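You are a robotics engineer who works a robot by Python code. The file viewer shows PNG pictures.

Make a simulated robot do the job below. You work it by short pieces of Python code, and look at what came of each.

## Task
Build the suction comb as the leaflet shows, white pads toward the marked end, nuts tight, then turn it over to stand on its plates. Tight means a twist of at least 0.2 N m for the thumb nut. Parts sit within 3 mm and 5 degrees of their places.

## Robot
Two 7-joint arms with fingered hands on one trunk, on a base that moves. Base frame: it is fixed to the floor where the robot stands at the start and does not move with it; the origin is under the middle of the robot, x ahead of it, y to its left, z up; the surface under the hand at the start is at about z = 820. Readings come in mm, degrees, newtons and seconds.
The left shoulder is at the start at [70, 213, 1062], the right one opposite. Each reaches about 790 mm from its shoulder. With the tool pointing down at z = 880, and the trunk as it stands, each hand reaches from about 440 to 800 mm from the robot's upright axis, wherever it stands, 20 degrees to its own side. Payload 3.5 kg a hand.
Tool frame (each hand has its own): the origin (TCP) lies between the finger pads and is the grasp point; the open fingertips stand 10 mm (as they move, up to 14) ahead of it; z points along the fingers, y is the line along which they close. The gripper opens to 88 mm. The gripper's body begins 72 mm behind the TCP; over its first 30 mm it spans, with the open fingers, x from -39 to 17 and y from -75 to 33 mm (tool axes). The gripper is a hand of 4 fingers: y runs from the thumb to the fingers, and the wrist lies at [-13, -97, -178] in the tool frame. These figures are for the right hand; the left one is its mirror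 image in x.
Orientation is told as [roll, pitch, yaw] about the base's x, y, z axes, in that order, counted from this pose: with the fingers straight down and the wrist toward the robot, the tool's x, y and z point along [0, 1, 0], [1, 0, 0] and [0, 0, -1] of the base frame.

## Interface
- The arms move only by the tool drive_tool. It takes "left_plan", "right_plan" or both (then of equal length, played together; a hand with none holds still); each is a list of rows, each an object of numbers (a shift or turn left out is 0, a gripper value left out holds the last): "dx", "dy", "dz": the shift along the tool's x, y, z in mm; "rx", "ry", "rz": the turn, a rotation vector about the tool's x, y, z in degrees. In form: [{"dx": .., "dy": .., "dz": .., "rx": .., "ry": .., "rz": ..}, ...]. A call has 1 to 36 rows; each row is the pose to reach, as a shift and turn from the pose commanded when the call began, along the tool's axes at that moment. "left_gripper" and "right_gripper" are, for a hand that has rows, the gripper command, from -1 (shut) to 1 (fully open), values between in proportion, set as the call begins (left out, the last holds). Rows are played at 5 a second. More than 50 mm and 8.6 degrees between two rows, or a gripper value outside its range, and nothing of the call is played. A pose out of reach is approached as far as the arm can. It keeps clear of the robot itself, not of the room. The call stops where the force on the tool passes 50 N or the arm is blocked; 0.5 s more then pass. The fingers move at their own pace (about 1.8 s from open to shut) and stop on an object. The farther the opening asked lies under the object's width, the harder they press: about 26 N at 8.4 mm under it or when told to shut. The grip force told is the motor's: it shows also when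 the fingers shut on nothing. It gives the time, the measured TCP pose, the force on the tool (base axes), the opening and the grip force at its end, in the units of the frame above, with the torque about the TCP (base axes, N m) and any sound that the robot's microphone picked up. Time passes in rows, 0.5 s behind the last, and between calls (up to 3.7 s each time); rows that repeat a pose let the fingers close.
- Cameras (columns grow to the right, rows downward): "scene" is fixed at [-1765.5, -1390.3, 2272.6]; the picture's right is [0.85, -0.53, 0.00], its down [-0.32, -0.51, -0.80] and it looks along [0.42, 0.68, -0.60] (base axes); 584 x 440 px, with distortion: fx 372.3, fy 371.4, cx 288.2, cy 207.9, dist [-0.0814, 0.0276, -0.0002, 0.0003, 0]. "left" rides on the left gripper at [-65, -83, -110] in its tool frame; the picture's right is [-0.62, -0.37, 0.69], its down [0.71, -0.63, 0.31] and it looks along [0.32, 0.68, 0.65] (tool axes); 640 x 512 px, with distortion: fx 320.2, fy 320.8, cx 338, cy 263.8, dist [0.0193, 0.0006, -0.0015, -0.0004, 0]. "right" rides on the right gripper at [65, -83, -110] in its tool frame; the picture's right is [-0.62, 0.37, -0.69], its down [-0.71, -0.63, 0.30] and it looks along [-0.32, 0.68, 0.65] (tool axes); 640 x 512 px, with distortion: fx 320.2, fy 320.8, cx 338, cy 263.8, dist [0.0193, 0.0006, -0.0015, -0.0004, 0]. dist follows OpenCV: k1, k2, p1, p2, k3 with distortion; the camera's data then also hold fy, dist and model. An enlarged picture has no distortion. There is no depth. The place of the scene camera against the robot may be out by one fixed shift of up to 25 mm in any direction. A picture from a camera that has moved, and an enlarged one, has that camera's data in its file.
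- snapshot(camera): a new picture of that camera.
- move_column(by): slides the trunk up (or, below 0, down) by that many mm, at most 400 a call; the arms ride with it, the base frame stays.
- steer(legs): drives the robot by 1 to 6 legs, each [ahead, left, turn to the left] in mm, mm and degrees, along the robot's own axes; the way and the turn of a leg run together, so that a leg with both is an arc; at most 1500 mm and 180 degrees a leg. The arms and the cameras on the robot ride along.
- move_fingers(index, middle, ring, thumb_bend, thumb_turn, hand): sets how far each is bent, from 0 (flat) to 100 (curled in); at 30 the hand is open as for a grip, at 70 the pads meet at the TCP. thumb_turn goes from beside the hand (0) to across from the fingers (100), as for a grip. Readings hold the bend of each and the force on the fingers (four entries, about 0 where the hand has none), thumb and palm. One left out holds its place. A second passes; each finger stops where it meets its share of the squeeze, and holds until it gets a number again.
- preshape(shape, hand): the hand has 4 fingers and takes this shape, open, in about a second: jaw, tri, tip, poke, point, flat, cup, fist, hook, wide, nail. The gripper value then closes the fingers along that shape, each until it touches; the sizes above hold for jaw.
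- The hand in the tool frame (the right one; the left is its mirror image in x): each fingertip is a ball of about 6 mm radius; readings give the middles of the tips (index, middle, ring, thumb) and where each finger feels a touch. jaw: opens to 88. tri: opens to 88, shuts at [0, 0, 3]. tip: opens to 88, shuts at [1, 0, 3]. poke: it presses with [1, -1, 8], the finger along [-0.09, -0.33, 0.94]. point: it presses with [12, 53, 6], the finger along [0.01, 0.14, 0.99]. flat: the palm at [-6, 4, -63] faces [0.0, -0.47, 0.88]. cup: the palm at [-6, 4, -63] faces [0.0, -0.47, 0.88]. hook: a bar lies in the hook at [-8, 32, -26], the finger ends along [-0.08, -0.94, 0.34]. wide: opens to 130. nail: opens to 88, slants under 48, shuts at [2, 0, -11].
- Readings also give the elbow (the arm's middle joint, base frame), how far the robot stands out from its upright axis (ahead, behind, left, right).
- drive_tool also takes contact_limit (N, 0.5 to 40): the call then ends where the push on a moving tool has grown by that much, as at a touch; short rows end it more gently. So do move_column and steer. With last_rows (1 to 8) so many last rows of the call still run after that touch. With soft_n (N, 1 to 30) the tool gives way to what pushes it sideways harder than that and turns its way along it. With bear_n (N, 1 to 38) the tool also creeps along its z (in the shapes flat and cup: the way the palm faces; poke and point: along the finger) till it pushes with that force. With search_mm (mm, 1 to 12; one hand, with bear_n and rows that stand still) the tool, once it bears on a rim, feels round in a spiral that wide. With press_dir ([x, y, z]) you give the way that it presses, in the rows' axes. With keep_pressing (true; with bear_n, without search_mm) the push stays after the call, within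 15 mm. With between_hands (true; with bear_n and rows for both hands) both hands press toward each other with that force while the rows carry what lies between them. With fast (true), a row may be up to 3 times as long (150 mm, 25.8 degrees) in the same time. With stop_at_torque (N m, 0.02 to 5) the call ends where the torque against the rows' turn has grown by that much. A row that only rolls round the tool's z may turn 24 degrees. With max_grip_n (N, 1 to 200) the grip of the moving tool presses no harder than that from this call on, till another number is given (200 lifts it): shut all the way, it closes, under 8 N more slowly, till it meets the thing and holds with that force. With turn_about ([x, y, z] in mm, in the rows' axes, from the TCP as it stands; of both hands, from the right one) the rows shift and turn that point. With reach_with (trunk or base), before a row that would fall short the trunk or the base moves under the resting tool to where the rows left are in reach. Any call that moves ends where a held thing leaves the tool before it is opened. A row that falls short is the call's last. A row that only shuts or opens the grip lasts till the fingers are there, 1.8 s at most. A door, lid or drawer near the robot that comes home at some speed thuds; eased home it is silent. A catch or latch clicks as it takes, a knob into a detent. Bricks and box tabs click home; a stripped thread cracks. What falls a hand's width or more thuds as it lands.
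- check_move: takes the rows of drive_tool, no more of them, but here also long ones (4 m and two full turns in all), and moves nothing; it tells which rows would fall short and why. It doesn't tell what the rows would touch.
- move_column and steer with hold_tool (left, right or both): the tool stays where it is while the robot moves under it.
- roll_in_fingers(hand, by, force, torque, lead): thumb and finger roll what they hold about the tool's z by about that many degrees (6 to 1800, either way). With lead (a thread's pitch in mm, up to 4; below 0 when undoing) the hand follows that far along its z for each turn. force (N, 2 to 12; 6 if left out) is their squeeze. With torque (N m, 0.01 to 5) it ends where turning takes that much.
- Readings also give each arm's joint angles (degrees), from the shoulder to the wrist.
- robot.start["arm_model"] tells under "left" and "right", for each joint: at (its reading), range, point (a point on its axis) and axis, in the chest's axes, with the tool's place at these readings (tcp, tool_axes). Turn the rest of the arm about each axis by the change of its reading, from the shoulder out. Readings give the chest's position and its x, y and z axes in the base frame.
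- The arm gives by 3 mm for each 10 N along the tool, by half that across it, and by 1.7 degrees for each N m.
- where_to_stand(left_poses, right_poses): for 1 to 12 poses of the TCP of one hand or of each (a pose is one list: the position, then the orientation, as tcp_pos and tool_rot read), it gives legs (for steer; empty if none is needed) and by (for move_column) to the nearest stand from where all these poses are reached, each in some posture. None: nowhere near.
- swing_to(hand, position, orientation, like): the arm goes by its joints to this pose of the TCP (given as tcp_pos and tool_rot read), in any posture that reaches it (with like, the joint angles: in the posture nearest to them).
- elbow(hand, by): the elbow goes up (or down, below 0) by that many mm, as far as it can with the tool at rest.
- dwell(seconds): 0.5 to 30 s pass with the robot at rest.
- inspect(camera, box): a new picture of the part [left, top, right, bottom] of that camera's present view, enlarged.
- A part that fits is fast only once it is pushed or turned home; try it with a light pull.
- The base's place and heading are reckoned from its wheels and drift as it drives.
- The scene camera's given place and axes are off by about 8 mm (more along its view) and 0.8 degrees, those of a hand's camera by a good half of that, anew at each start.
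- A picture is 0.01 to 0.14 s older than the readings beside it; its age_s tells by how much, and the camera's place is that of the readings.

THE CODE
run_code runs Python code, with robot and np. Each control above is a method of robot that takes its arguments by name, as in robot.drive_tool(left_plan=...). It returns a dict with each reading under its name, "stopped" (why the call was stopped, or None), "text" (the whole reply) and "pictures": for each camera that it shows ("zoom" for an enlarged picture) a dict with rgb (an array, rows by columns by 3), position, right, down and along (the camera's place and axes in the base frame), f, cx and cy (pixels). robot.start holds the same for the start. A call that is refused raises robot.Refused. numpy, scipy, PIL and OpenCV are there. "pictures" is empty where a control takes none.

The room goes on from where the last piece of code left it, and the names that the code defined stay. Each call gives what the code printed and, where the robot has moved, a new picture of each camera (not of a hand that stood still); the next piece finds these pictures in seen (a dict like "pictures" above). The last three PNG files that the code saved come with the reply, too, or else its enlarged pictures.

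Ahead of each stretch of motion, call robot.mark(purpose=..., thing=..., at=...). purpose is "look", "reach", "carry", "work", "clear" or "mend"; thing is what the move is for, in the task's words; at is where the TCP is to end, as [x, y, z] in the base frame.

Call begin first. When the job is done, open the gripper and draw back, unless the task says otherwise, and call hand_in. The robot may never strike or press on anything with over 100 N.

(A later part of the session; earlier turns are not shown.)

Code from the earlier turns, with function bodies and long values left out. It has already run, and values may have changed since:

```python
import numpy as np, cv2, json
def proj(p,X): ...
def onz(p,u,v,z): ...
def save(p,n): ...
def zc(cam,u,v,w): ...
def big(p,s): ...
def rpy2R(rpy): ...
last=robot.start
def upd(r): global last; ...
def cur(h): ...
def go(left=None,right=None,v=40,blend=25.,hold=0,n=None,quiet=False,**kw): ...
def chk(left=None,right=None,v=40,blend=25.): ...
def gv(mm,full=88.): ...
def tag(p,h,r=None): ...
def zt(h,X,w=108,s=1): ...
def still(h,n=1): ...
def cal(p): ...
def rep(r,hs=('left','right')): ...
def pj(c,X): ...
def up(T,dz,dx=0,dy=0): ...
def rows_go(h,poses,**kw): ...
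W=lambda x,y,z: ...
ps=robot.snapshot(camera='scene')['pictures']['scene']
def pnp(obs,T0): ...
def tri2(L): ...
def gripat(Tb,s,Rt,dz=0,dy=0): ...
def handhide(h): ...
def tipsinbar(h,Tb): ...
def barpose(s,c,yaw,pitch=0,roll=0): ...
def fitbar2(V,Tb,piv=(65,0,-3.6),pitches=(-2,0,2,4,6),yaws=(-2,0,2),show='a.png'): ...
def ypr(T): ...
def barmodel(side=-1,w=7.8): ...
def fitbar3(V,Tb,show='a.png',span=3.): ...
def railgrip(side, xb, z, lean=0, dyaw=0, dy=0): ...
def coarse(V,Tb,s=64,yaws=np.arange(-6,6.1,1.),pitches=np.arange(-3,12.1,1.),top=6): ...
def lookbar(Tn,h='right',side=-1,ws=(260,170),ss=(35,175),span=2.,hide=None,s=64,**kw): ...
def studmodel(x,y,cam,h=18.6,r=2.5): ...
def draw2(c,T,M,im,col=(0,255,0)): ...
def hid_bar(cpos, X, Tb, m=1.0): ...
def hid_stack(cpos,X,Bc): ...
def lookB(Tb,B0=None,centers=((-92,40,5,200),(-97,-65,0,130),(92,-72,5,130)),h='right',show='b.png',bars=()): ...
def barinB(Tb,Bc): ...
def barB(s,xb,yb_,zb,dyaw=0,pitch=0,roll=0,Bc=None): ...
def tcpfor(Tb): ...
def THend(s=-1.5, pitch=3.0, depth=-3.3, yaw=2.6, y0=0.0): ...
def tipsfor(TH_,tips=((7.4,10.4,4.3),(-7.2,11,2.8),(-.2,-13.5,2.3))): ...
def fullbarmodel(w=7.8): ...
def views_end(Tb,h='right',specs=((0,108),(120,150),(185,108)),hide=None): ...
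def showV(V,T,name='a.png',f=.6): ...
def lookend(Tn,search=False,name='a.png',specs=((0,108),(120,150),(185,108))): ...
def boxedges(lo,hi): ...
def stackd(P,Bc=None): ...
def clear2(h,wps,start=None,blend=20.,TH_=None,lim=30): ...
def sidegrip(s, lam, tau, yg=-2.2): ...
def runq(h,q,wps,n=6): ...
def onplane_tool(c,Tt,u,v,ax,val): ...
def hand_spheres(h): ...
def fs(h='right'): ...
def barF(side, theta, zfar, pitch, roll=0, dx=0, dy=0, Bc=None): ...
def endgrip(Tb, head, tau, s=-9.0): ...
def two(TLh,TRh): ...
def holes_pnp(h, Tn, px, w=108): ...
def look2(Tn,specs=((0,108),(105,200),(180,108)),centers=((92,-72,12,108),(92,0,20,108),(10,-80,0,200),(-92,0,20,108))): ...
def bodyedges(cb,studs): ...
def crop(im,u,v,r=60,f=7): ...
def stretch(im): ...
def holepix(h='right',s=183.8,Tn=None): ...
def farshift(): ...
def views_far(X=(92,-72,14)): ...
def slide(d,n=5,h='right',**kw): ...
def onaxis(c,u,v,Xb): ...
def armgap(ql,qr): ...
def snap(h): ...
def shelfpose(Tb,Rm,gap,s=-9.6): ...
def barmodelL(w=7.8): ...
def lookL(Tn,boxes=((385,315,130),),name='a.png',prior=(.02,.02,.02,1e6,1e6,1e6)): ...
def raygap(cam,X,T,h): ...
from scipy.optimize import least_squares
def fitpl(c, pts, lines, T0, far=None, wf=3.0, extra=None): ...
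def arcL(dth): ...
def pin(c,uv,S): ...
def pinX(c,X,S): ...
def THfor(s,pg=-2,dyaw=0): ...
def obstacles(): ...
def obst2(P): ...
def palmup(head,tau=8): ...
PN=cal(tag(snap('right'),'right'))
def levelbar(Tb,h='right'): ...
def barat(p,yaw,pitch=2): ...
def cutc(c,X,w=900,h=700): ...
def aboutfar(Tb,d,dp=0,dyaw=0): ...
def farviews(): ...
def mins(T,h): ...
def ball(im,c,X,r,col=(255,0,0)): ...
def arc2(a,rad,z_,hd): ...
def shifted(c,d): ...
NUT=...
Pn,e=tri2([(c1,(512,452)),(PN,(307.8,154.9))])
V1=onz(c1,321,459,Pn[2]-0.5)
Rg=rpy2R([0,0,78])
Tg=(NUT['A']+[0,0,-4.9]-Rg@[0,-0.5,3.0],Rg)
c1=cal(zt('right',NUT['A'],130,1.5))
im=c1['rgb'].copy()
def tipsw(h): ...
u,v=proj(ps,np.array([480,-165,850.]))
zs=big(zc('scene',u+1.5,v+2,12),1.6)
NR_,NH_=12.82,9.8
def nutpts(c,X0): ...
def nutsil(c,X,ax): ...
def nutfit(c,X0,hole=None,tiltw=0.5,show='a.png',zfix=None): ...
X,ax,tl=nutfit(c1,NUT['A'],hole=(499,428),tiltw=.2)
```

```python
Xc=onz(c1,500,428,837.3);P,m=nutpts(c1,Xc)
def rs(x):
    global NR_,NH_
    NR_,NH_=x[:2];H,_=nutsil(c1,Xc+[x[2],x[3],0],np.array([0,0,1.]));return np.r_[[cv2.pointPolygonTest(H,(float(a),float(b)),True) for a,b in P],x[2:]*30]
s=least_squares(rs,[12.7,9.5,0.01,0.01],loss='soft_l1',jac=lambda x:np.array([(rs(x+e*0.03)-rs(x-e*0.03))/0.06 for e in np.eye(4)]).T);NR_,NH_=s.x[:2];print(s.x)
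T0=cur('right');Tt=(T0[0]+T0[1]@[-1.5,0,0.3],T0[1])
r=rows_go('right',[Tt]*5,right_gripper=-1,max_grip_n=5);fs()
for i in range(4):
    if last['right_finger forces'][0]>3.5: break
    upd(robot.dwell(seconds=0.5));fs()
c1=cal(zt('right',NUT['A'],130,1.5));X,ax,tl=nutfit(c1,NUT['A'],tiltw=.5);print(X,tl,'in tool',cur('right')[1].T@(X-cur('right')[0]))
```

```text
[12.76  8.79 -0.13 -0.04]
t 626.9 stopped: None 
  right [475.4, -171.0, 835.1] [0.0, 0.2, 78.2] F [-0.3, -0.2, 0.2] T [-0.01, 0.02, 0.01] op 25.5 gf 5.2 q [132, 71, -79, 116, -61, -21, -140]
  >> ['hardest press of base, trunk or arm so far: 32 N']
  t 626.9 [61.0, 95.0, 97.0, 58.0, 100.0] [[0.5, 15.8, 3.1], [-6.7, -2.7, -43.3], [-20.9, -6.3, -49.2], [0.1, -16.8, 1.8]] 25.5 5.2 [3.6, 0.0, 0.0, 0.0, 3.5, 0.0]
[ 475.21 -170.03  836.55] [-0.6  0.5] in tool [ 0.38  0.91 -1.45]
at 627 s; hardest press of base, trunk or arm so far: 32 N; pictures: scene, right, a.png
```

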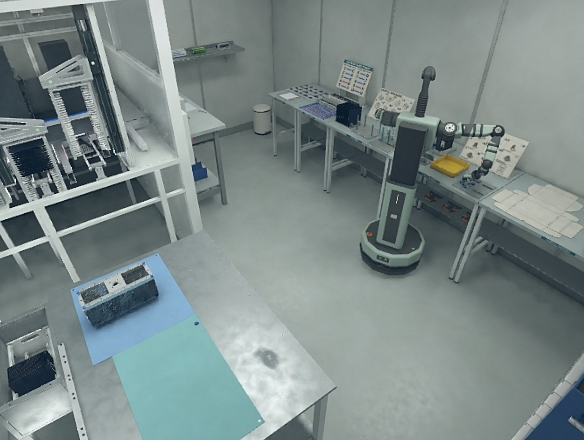

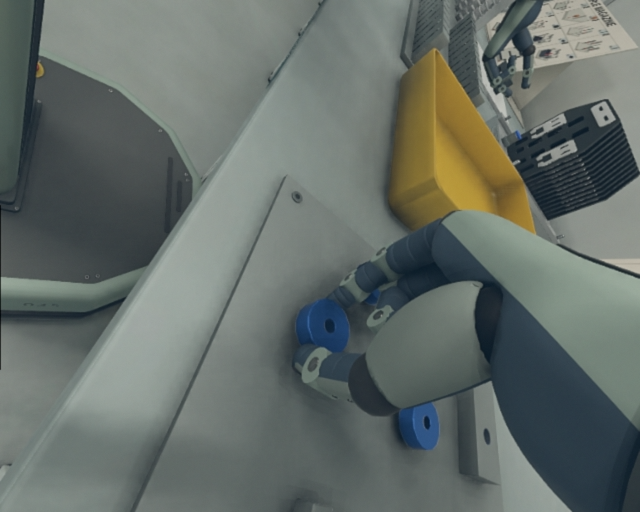

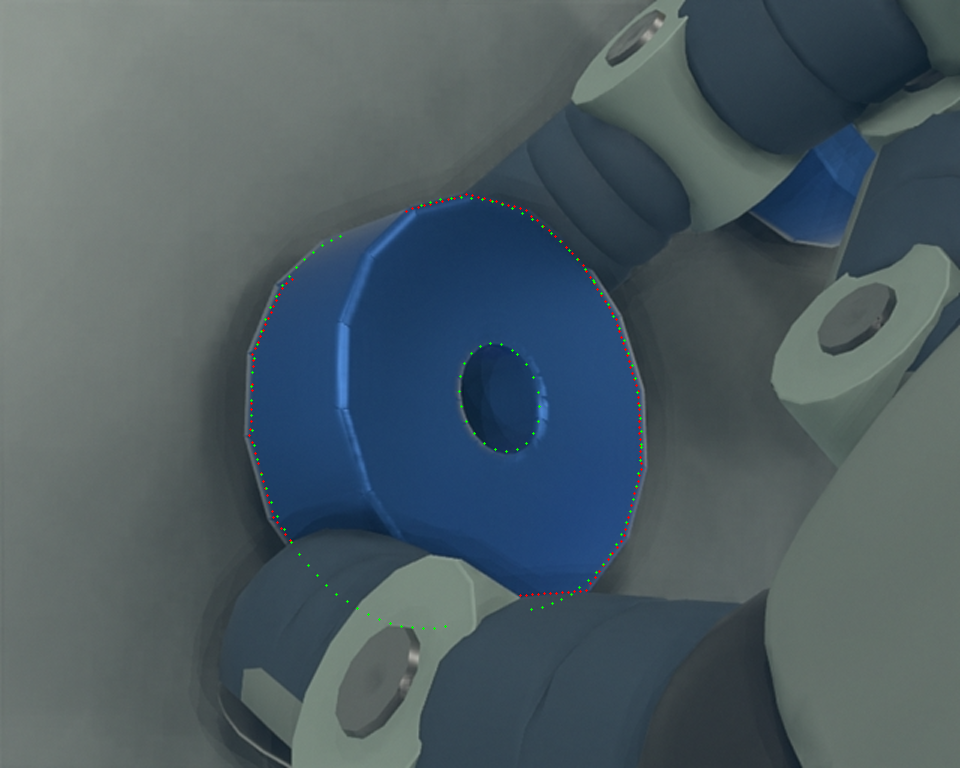

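```python
NT=cur('right')[1].T@(X-cur('right')[0])
def nutpose(Xs_,gap,yaw,NT_=None,tilt=(0,0)):
    Rm=rpy2R([tilt[0],tilt[1],yaw]);NT_=NT if NT_ is None else NT_;return (Xs_+[0,0,gap+13.3]-Rm@NT_,Rm)
SNR=W(-91.9,-71.9,18.3);Te=nutpose(SNR,7,-45)
T0=cur('right');wR=[up(T0,45),(np.array([540,-90,915.]),rpy2R([0,0,60])),(np.array([660,110,925.]),rpy2R([0,0,5])),(Te[0]+[-8,-20,35],rpy2R([0,0,-40])),Te]
print(clear2('right',wR,lim=40));q=runq('right',np.array(last['right_joint angles']),[T0]+wR);print(armgap(np.array(last['left_joint angles']),q),two(cur('left'),Te));chk(right=wR)
```

```text
{('hand', 'table'): (np.float64(5.1), 0.0, 0), ('hand', 'stack'): (np.float64(16.8), 1.0, 5), ('hand', 'body'): (np.float64(19.5), 1.0, 0)}
   [ 475. -171.  880.] [ 0.  0. 78.] [ 131   64  -87  122  -69  -24 -140] 16 15 0.0
   [540. -90. 915.] [ 0.  0. 60.] [ 139   51  -82  141  -66   -9 -126] 19 3 0.0
   [660. 110. 925.] [0. 0. 5.] [109  41  50 142  82  41  36] 266 2 37.1
   [715. 223. 917.] [  0.   0. -40.] [119  -6  32 105  63  -8  75] 73 2 0.0
   [723. 243. 882.] [  0.   0. -45.] [110 -10  31  93  65 -11  75] 12 13 0.0
68 (np.float64(74.4), (np.int64(17), np.int64(22)))
rows 21
right hand would fall short: row 7, 8, 9, 10, 11, 12, 13, 14, 15, 16, 17, 18, 19, 20, 21 (row 7: joint 4 at its end (1 is at the shoulder); short by 33.0 mm and 8.0 degrees; another posture of the arm reaches the last pose; with reach_with the robot looks for a place from which the rows are in reach)
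right fingertips at the last pose, as now bent (base frame): [[736.0, 231.0, 880.0], [718.0, 240.0, 926.0], [706.0, 232.0, 932.0], [713.0, 255.0, 881.0]]
at 627 s; hardest press of base, trunk or arm so far: 32 N; pictures: scene
```

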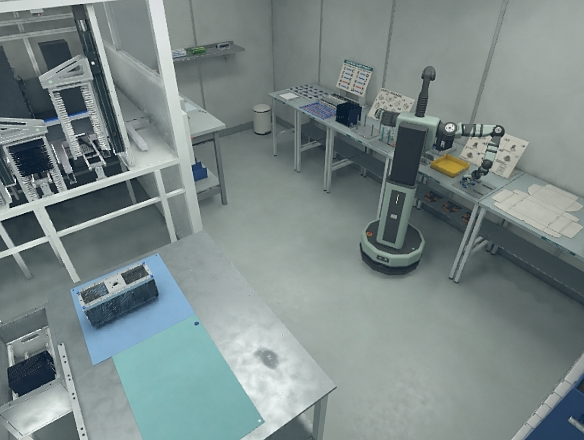

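```python
wR=[up(T0,35),(np.array([600,-125,900.]),rpy2R([0,0,68])),(np.array([725,40,908.]),rpy2R([0,0,35])),(np.array([735,180,908.]),rpy2R([0,0,-20])),(Te[0]+[0,-6,20],rpy2R([0,0,-43])),Te]
print(clear2('right',wR,lim=40));q=runq('right',np.array(last['right_joint angles']),[T0]+wR);print(armgap(np.array(last['left_joint angles']),q));chk(right=wR)
```

```text
{('hand', 'table'): (np.float64(5.1), 0.0, 0), ('hand', 'tray'): (np.float64(28.2), 0.34, 0), ('hand', 'stack'): (np.float64(16.8), 1.0, 5), ('hand', 'body'): (np.float64(19.5), 1.0, 0)}
   [ 475. -171.  870.] [ 0.  0. 78.] [ 130   66  -84  121  -68  -23 -140] 14 16 0.0
   [ 600. -125.  900.] [ 0.  0. 68.] [ 136   50  -72  122  -63  -16 -112] 27 17 0.0
   [725.  40. 908.] [ 0.  0. 35.] [128  21 -36 130 -45  27 -53] 60 13 0.0
   [735. 180. 908.] [  0.   0. -20.] [120   4  27 117  56  14  58] 119 11 0.0
   [723. 237. 902.] [  0.   0. -43.] [115  -8  32  98  64 -11  74] 25 15 0.0
   [723. 243. 882.] [  0.   0. -45.] [110 -10  31  93  65 -11  75] 5 13 0.0
68
rows 24
every row is in reach
right fingertips at the last pose, as now bent (base frame): [[736.0, 231.0, 880.0], [718.0, 240.0, 926.0], [706.0, 232.0, 932.0], [713.0, 255.0, 881.0]]
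at 627 s; hardest press of base, trunk or arm so far: 32 N; pictures: scene
```

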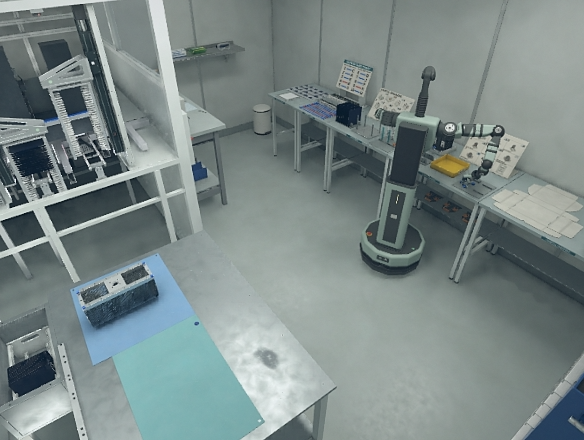

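```python
robot.mark(purpose='carry',thing='thumb nut 1',at=nutpose(SNR,-1,-45)[0].round().tolist())
r=go(right=wR,v=32);fs()
Xp=cur('right')[0]+cur('right')[1]@NT
c1=cal(zt('right',Xp-[0,0,14],140,1.5));X,ax,tl=nutfit(c1,Xp,tiltw=.5);print(X,tl,'in tool',cur('right')[1].T@(X-cur('right')[0]))
cL=cal(zt('left',SNR+[0,0,8],106,1.5));u,v=proj(ps,SNR);zs=big(zc('scene',u+1,v+.5,12),1.6)
save(cL,'b.png');save(zs,'c.png')
```

```text
t 633.8 stopped: None 
  right [725.8, 242.0, 881.7] [0.1, 0.1, -45.3] F [0.3, 0.5, -0.3] T [-0.01, 0.0, 0.04] op 23.5 gf 5.0 q [114, -14, 25, 95, 57, -14, 79]
  >> ['hardest press of base, trunk or arm so far: 32 N']
  t 633.8 [61.0, 99.0, 100.0, 60.0, 100.0] [[0.5, 15.8, 3.1], [-6.3, -3.3, -47.9], [-20.9, -5.5, -52.7], [0.0, -15.6, 2.2]] 23.5 5.0 [3.8, 0.1, 0.1, 0.1, 3.7, 0.1]
[726.95 240.35 881.47] [0.5 2.6] in tool [-0.35  1.98  0.22]
at 634 s; hardest press of base, trunk or arm so far: 32 N; pictures: scene, right, a.png, b.png, c.png
```

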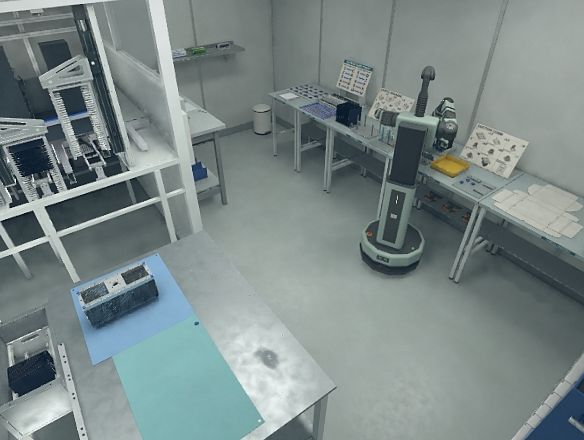

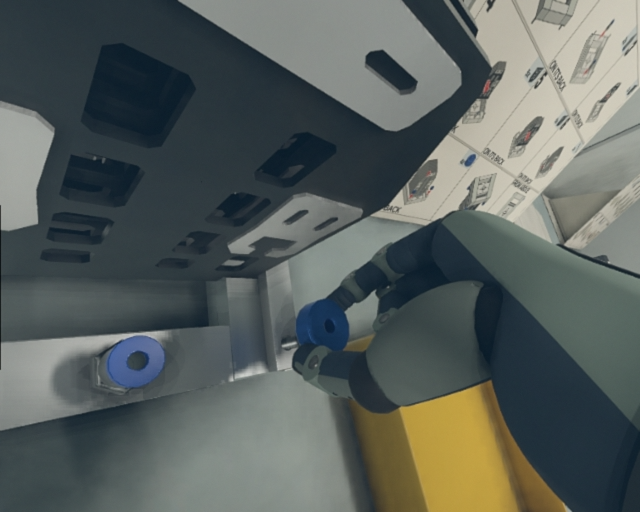

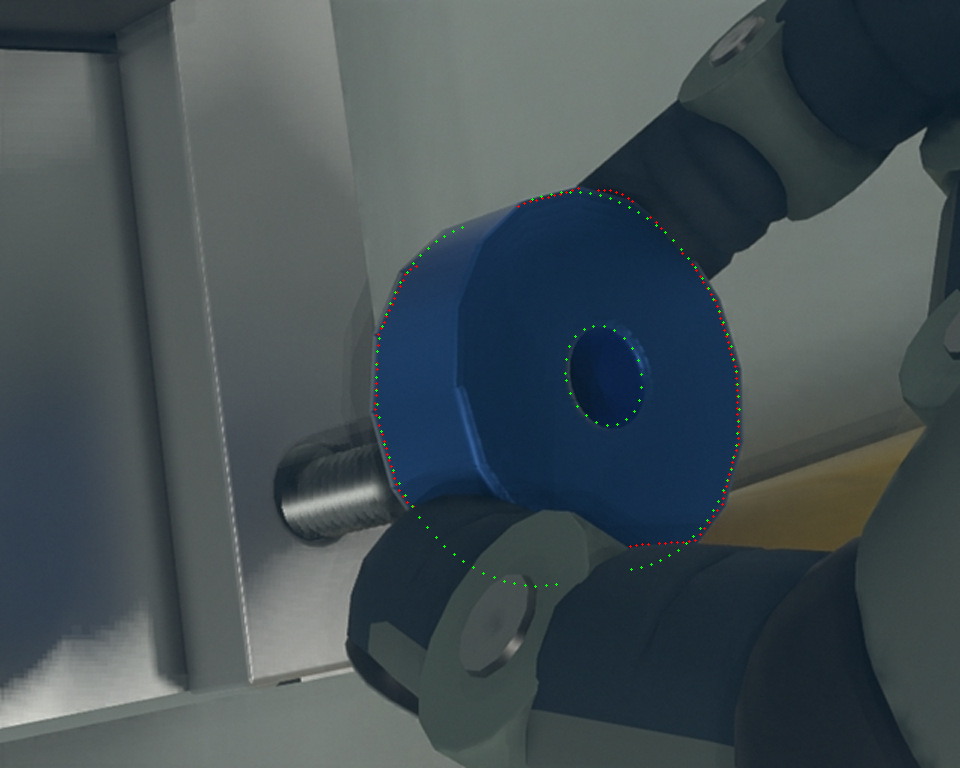

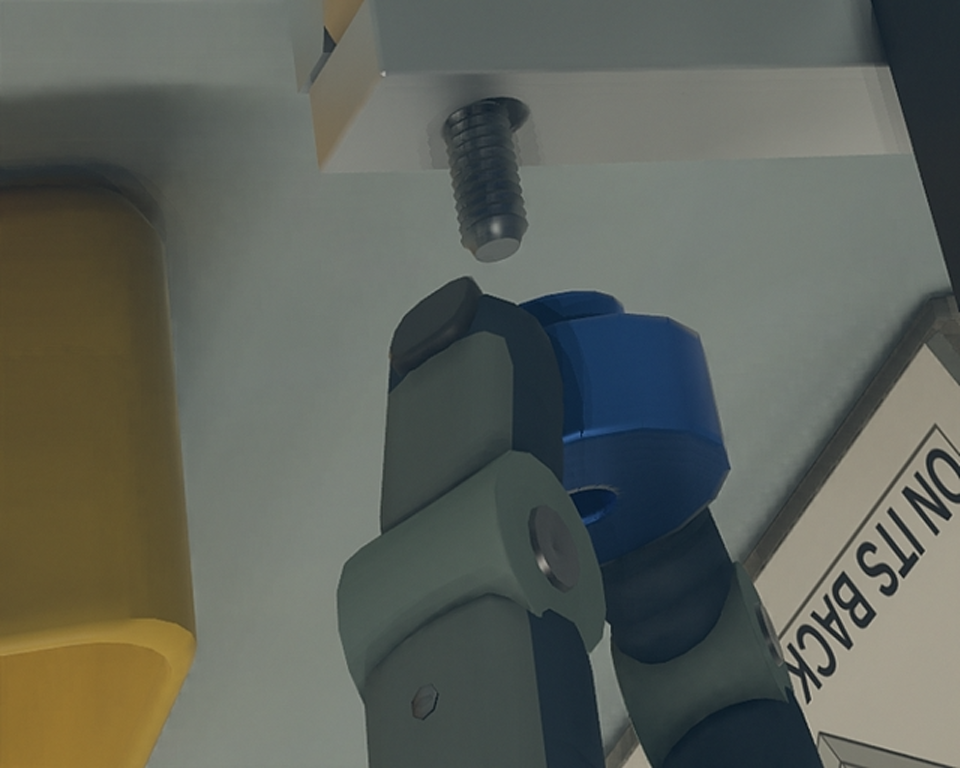

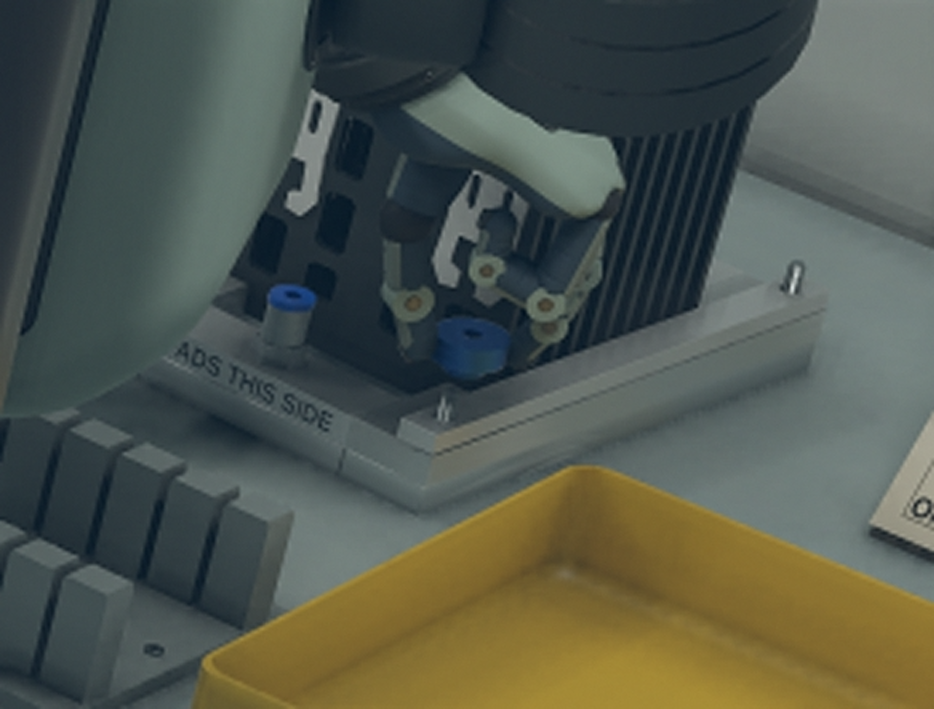

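```python
qL=pin(cL,(497,249),SNR);qR_=pin(c1,(308,494),SNR-[0,0,11]);print(qL['position']-cL['position'],qR_['position']-c1['position'])
Hh,e=tri2([(qL,(581,506)),(qR_,(607,376))]);print(Hh-SNR,e)
print('own fit',X+(qR_['position']-c1['position'])-SNR,'pick NT',Xp+(qR_['position']-c1['position'])-SNR)
im=cL['rgb'].copy();H,hc=nutsil(qL,Hh,np.array([0,0,1.]))
for a,b in np.vstack([H[:,0],hc[::4]]): cv2.circle(im,(int(round(a)),int(round(b))),1,(0,255,0),-1)
t=np.linspace(0,2*np.pi,40);
for a,b in pj(qL,Hh+np.c_[6*np.cos(t),6*np.sin(t),-14+0*t])[0]: cv2.circle(im,(int(round(a)),int(round(b))),1,(255,0,0),-1)
save(im,'a.png')
qs=pin(zs,(444,397),SNR);print('scene: nut',pj(qs,np.array([Hh]))[0])
```

```text
[-0.94 -0.48  0.07] [-0.13 -0.89  0.64]
[ 3.3  -1.06 21.11] [0.8, 0.8]
own fit [ 3.06 -3.18 19.42] pick NT [ 2.82 -1.91 21.09]
scene: nut [[467.8  341.99]]
at 634 s; hardest press of base, trunk or arm so far: 32 N; pictures: a.png
```

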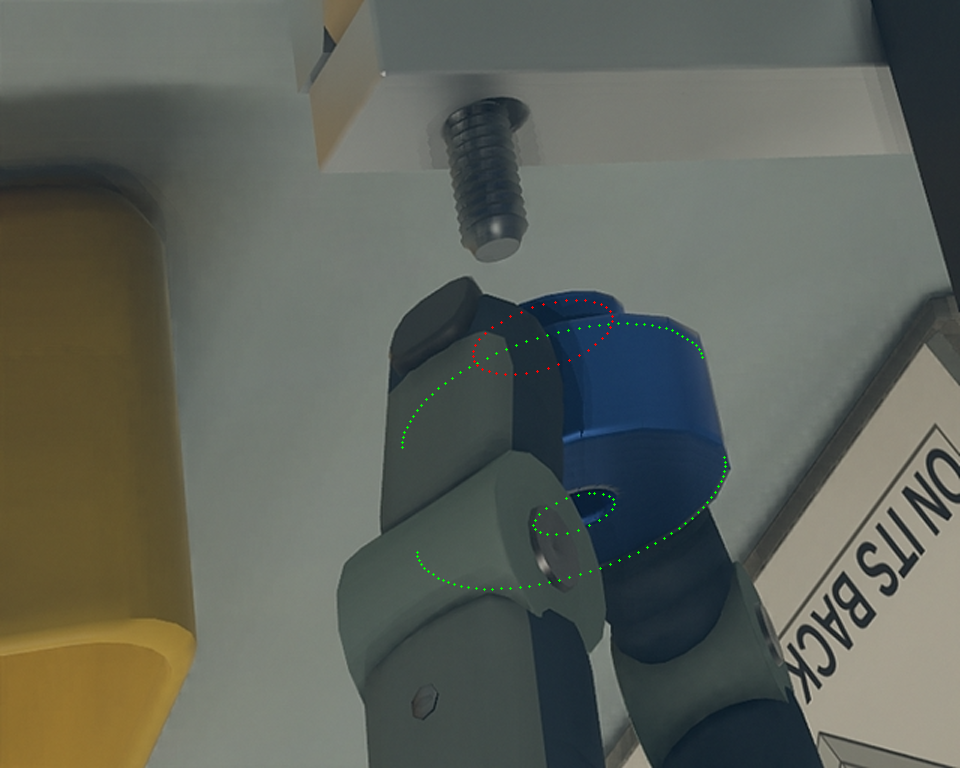

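```python
slide([-3.3,1.6,-4.6],n=4)
def nutviews(S,h='right',o='left',sc=True):
    Xp=cur(h)[0]+cur(h)[1]@NT
    c1=cal(zt(h,Xp-[0,0,12],130,1.5));save(c1,'a.png');cO=zs=None
    if o: cO=cal(zt(o,S+[0,0,5],106,1.5));save(cO,'b.png')
    if sc:
        u,v=proj(ps,S);zs=zc('scene',u+1,v+.9,10);zs=big(zs,4);zs['rgb']=np.ascontiguousarray(zs['rgb']);save(stretch(zs['rgb'][560:1200,760:1560]),'c.png')
    return c1,cO,zs
c1,cL,zs=nutviews(SNR)
```

```text
t 635.0 stopped: None 
  right [722.0, 244.5, 878.1] [0.1, 0.2, -45.3] F [0.2, 0.0, 0.7] T [-0.01, 0.0, -0.01] op 23.5 gf 4.8 q [112, -12, 28, 94, 60, -13, 78]
  >> ['hardest press of base, trunk or arm so far: 32 N']
at 635 s; hardest press of base, trunk or arm so far: 32 N; pictures: scene, right, a.png, b.png, c.png
```

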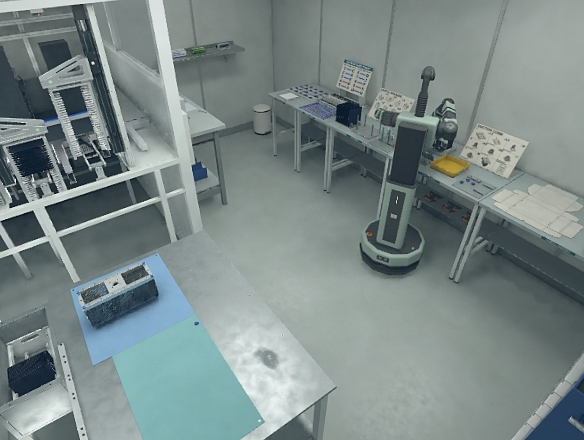

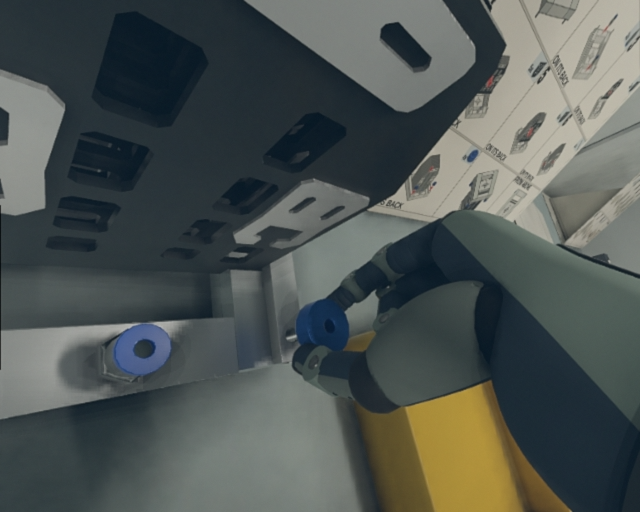

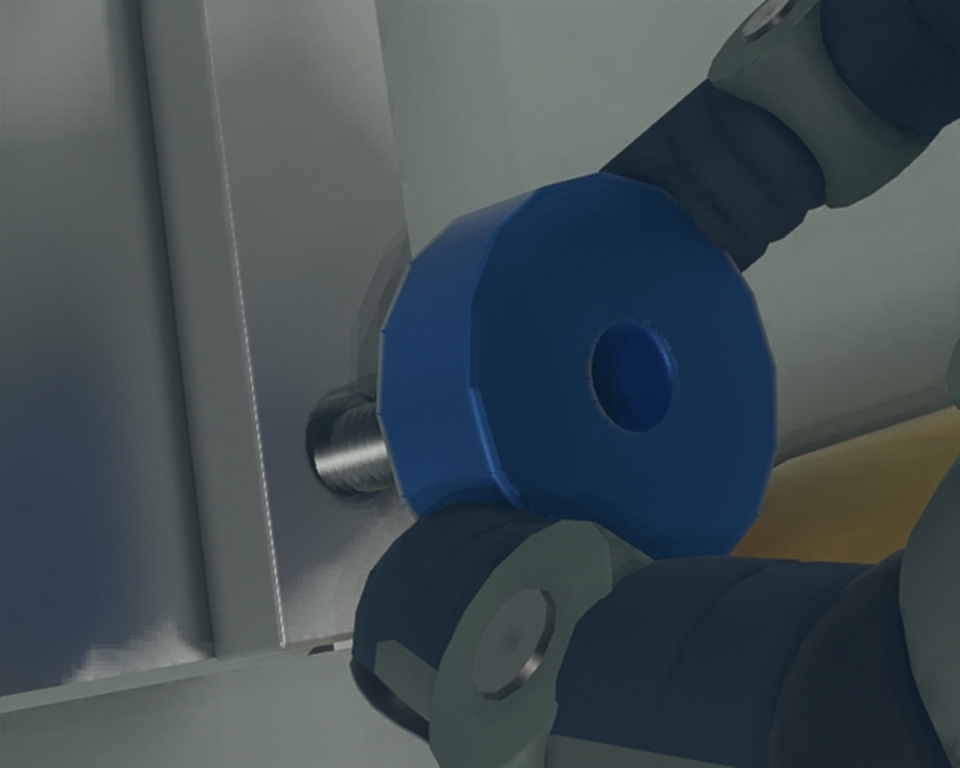

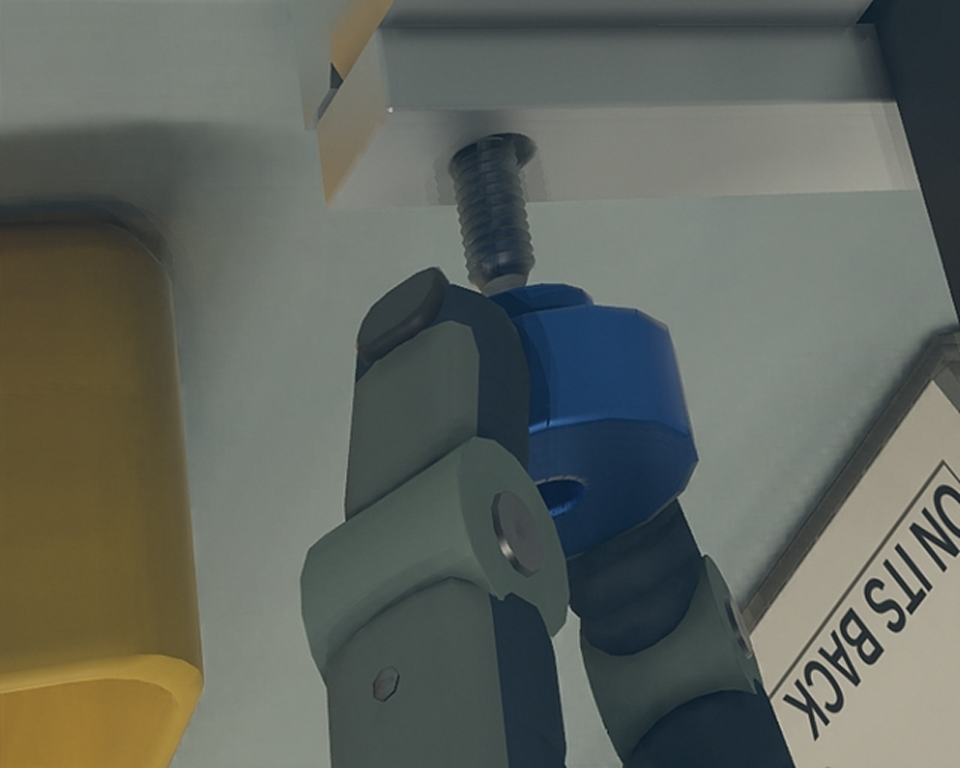

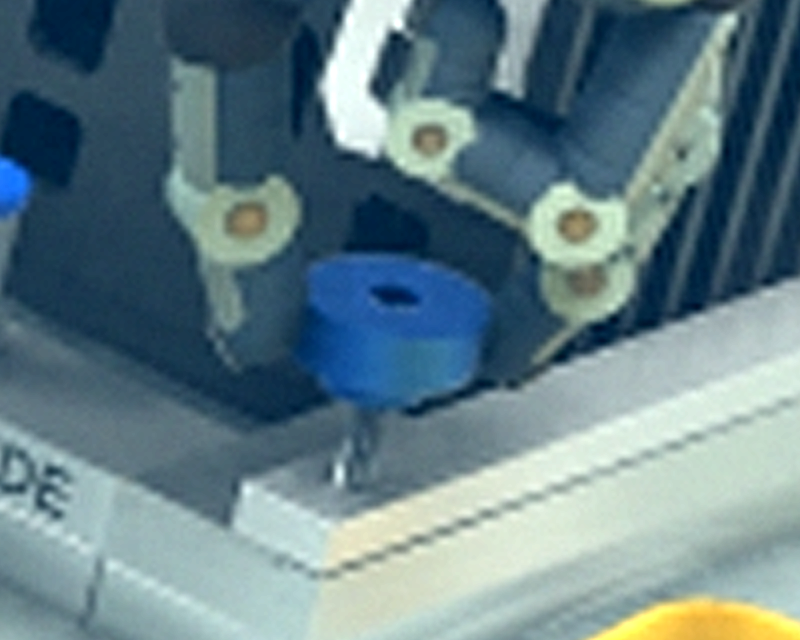

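```python
qL=pin(cL,(503,285),SNR);qR_=pin(c1,(346,446),SNR-[0,0,11]);qs=pin(zs,(355+760,478+560),SNR-[0,0,11])
print(qL['position']-cL['position'],qR_['position']-c1['position'])
obs=[(qL,(547,498)),(qR_,(634,376)),(qs,(395+760,296+560))]
for sel in ((0,1,2),(0,1),(0,2),(1,2)):
    Hh,e=tri2([obs[i] for i in sel]);print(sel,(Hh-SNR).round(2),e)
print('pick NT',cur('right')[0]+cur('right')[1]@NT+(qR_['position']-c1['position'])-SNR)
```

```text
[-0.56 -0.26 -0.  ] [ 0.43 -1.77  1.37]
(0, 1, 2) [-0.42  0.71 18.01] [0.7, 1.0, 0.8]
(0, 1) [ 0.03  0.   17.91] [0.7, 0.7]
(0, 2) [-0.14  1.34 17.57] [0.5, 0.5]
(1, 2) [-1.    0.32 18.18] [0.7, 0.7]
pick NT [-0.42 -0.3  18.22]
at 635 s; hardest press of base, trunk or arm so far: 32 N; pictures: none, as the robot has not moved
```

```python
r=upd(robot.drive_tool(**still('right',6),bear_n=2));rep(r,['right']);fs()
c1,cL,zs=nutviews(SNR)
```

```text
t 636.7 stopped: None 
  right [721.1, 243.6, 874.8] [0.1, 0.1, -45.3] F [0.4, 0.0, 0.5] T [-0.04, 0.02, -0.02] op 23.5 gf 4.3 q [112, -13, 27, 94, 60, -12, 78]
  >> ['hardest press of base, trunk or arm so far: 32 N']
  t 636.7 [61.0, 99.0, 100.0, 60.0, 100.0] [[0.5, 15.8, 3.1], [-6.3, -3.3, -47.9], [-20.9, -5.5, -52.7], [0.0, -15.6, 2.2]] 23.5 4.3 [3.8, 0.1, 0.0, 0.1, 3.7, 0.0]
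at 637 s; hardest press of base, trunk or arm so far: 32 N; pictures: scene, right, a.png, b.png, c.png
```

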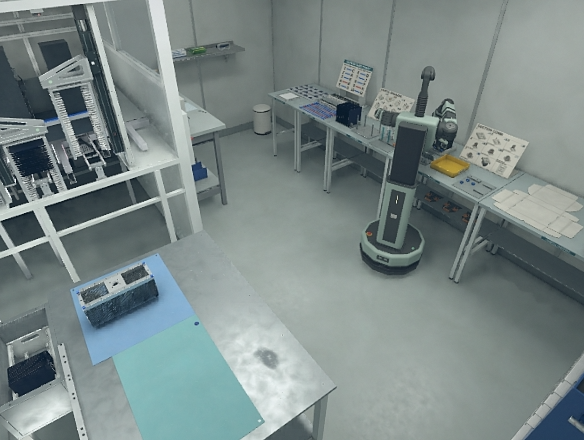

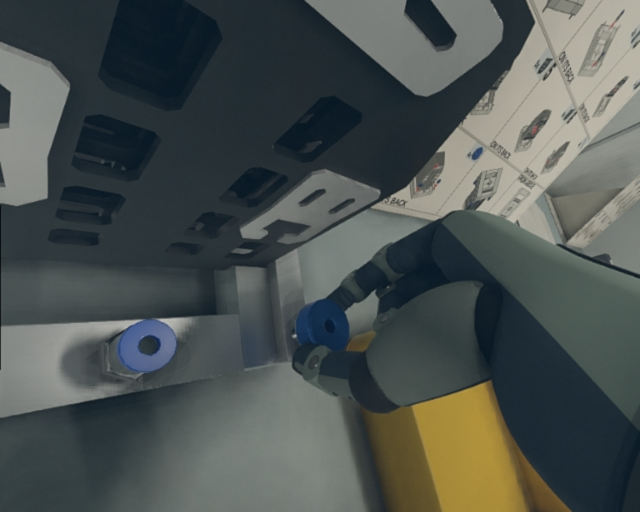

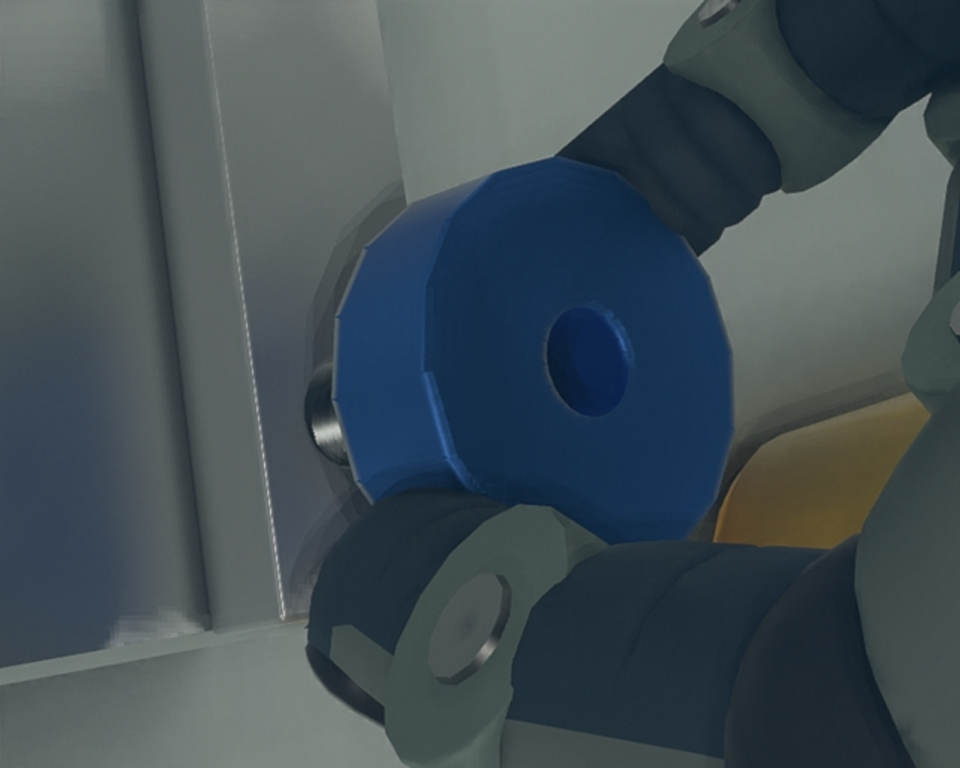

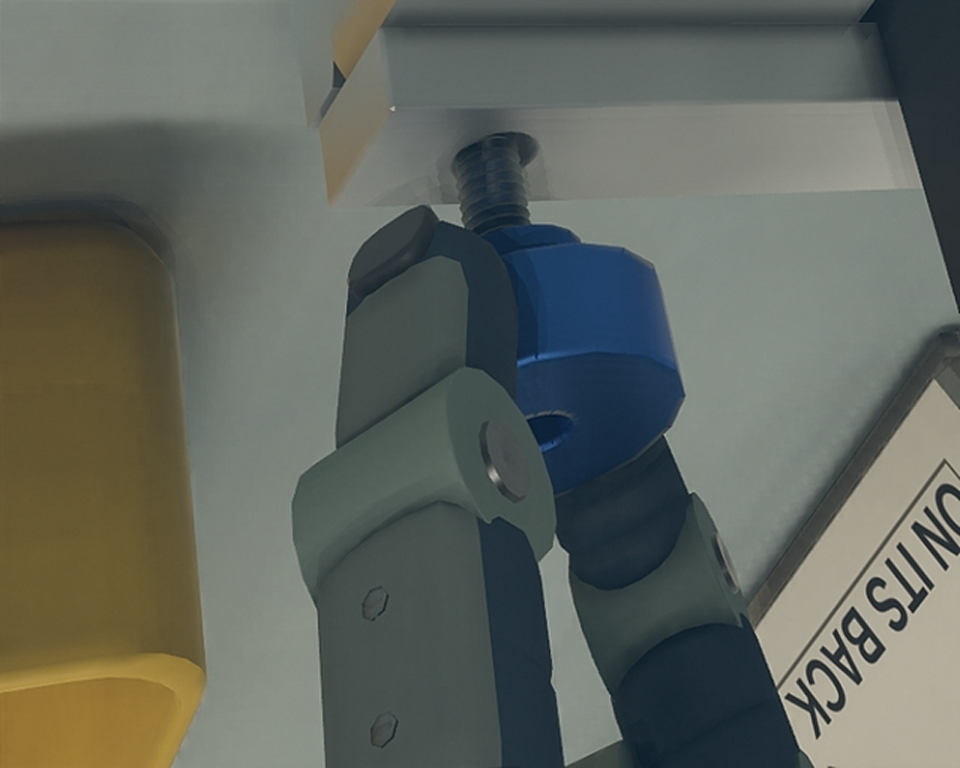

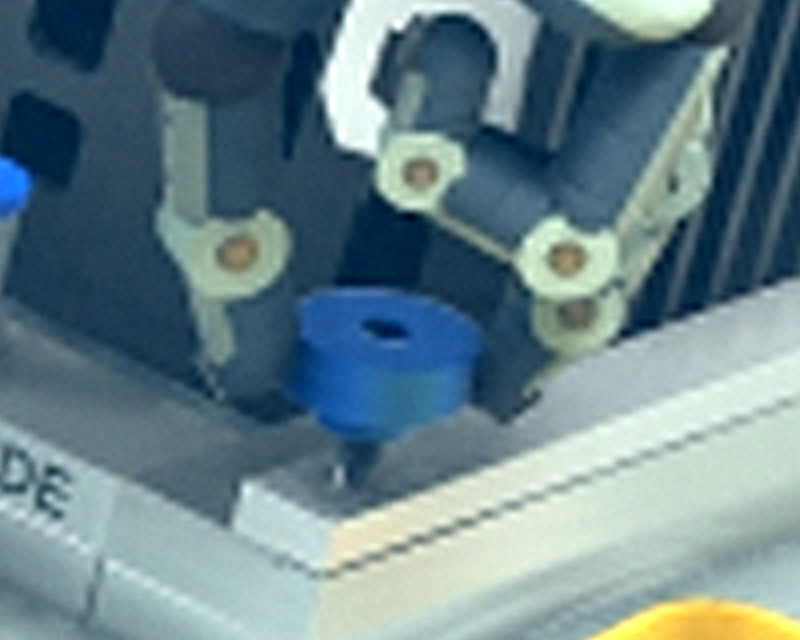

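```python
r=upd(robot.drive_tool(**still('right',5),bear_n=2.5));rep(r,['right']);fs()
c1,cL,zs=nutviews(SNR,sc=False)
```

```text
t 637.9 stopped: None 
  right [723.0, 243.4, 869.4] [0.0, 0.1, -45.3] F [-0.7, 0.0, 0.1] T [0.0, 0.01, 0.03] op 23.7 gf 5.4 q [111, -13, 27, 93, 60, -12, 78]
  >> ['hardest press of base, trunk or arm so far: 32 N']
  t 637.9 [61.0, 99.0, 100.0, 60.0, 100.0] [[0.0, 17.5, 2.9], [-6.3, -3.3, -47.9], [-20.9, -5.5, -52.7], [0.0, -15.6, 2.2]] 23.7 5.4 [4.0, 0.0, 0.0, 0.0, 3.3, 0.0]
at 638 s; hardest press of base, trunk or arm so far: 32 N; pictures: scene, right, a.png, b.png
```

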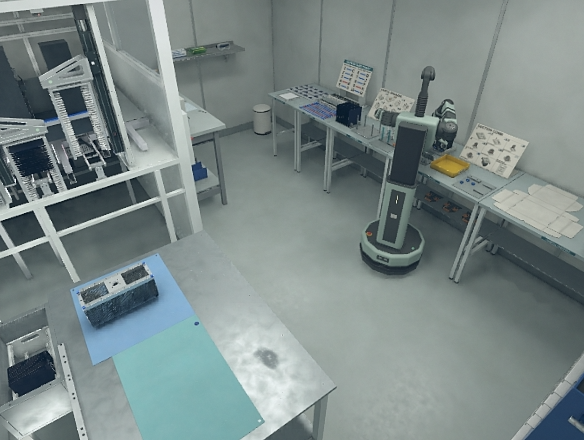

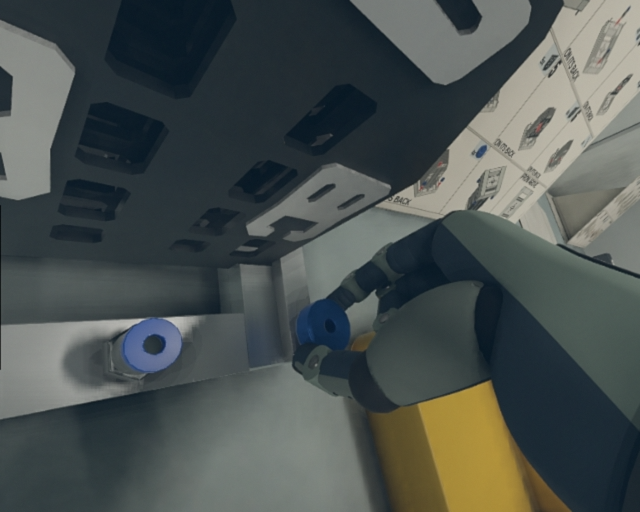

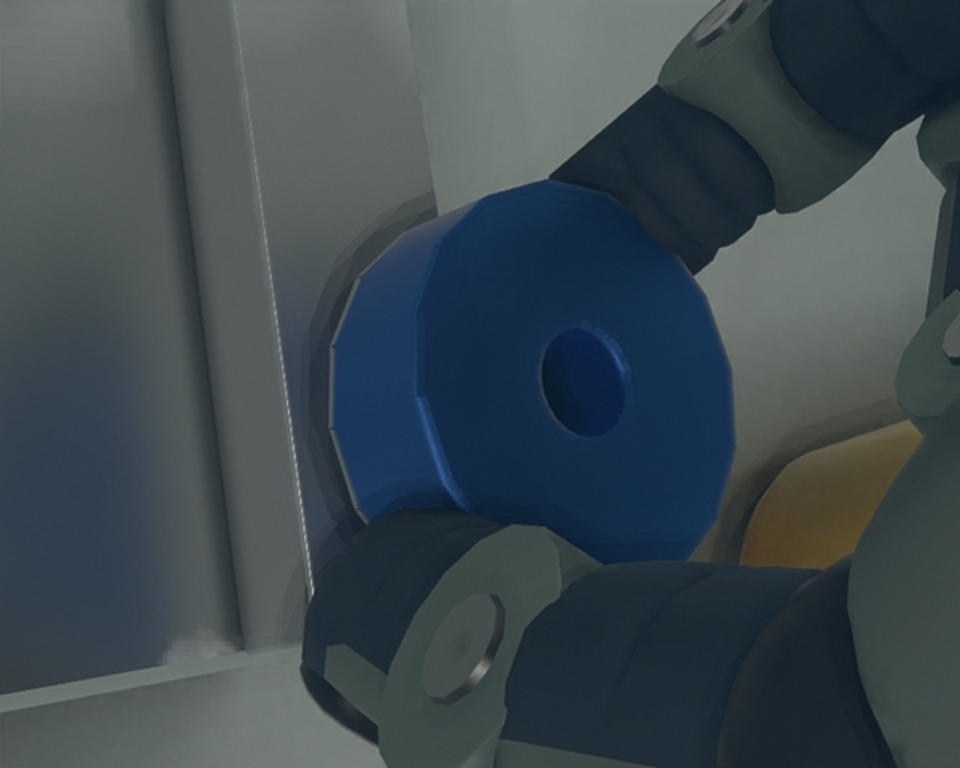

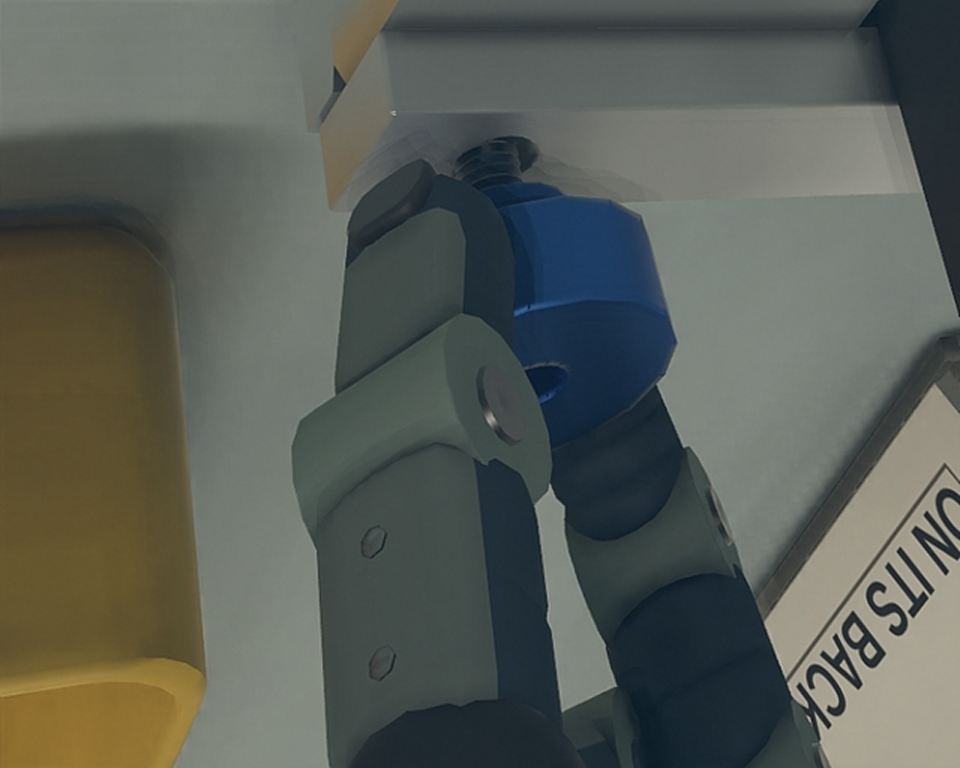

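```python
r=upd(robot.drive_tool(**still('right',6),bear_n=2.5));rep(r,['right']);fs()
c1,cL,zs=nutviews(SNR,sc=True)
```

```text
t 639.3 stopped: None 
  right [721.7, 242.8, 867.0] [0.1, 0.1, -45.3] F [-0.7, -1.4, 2.6] T [0.01, -0.02, 0.0] op 23.8 gf 4.8 q [110, -13, 27, 93, 59, -12, 78]
  >> ['hardest press of base, trunk or arm so far: 32 N']
  t 639.3 [61.0, 99.0, 100.0, 60.0, 100.0] [[0.0, 17.5, 2.9], [-6.3, -3.3, -47.9], [-20.9, -5.5, -52.7], [0.0, -15.6, 2.2]] 23.8 4.8 [4.0, 0.0, 0.0, 0.0, 3.9, 0.1]
at 639 s; hardest press of base, trunk or arm so far: 32 N; pictures: scene, a.png, b.png, c.png
```

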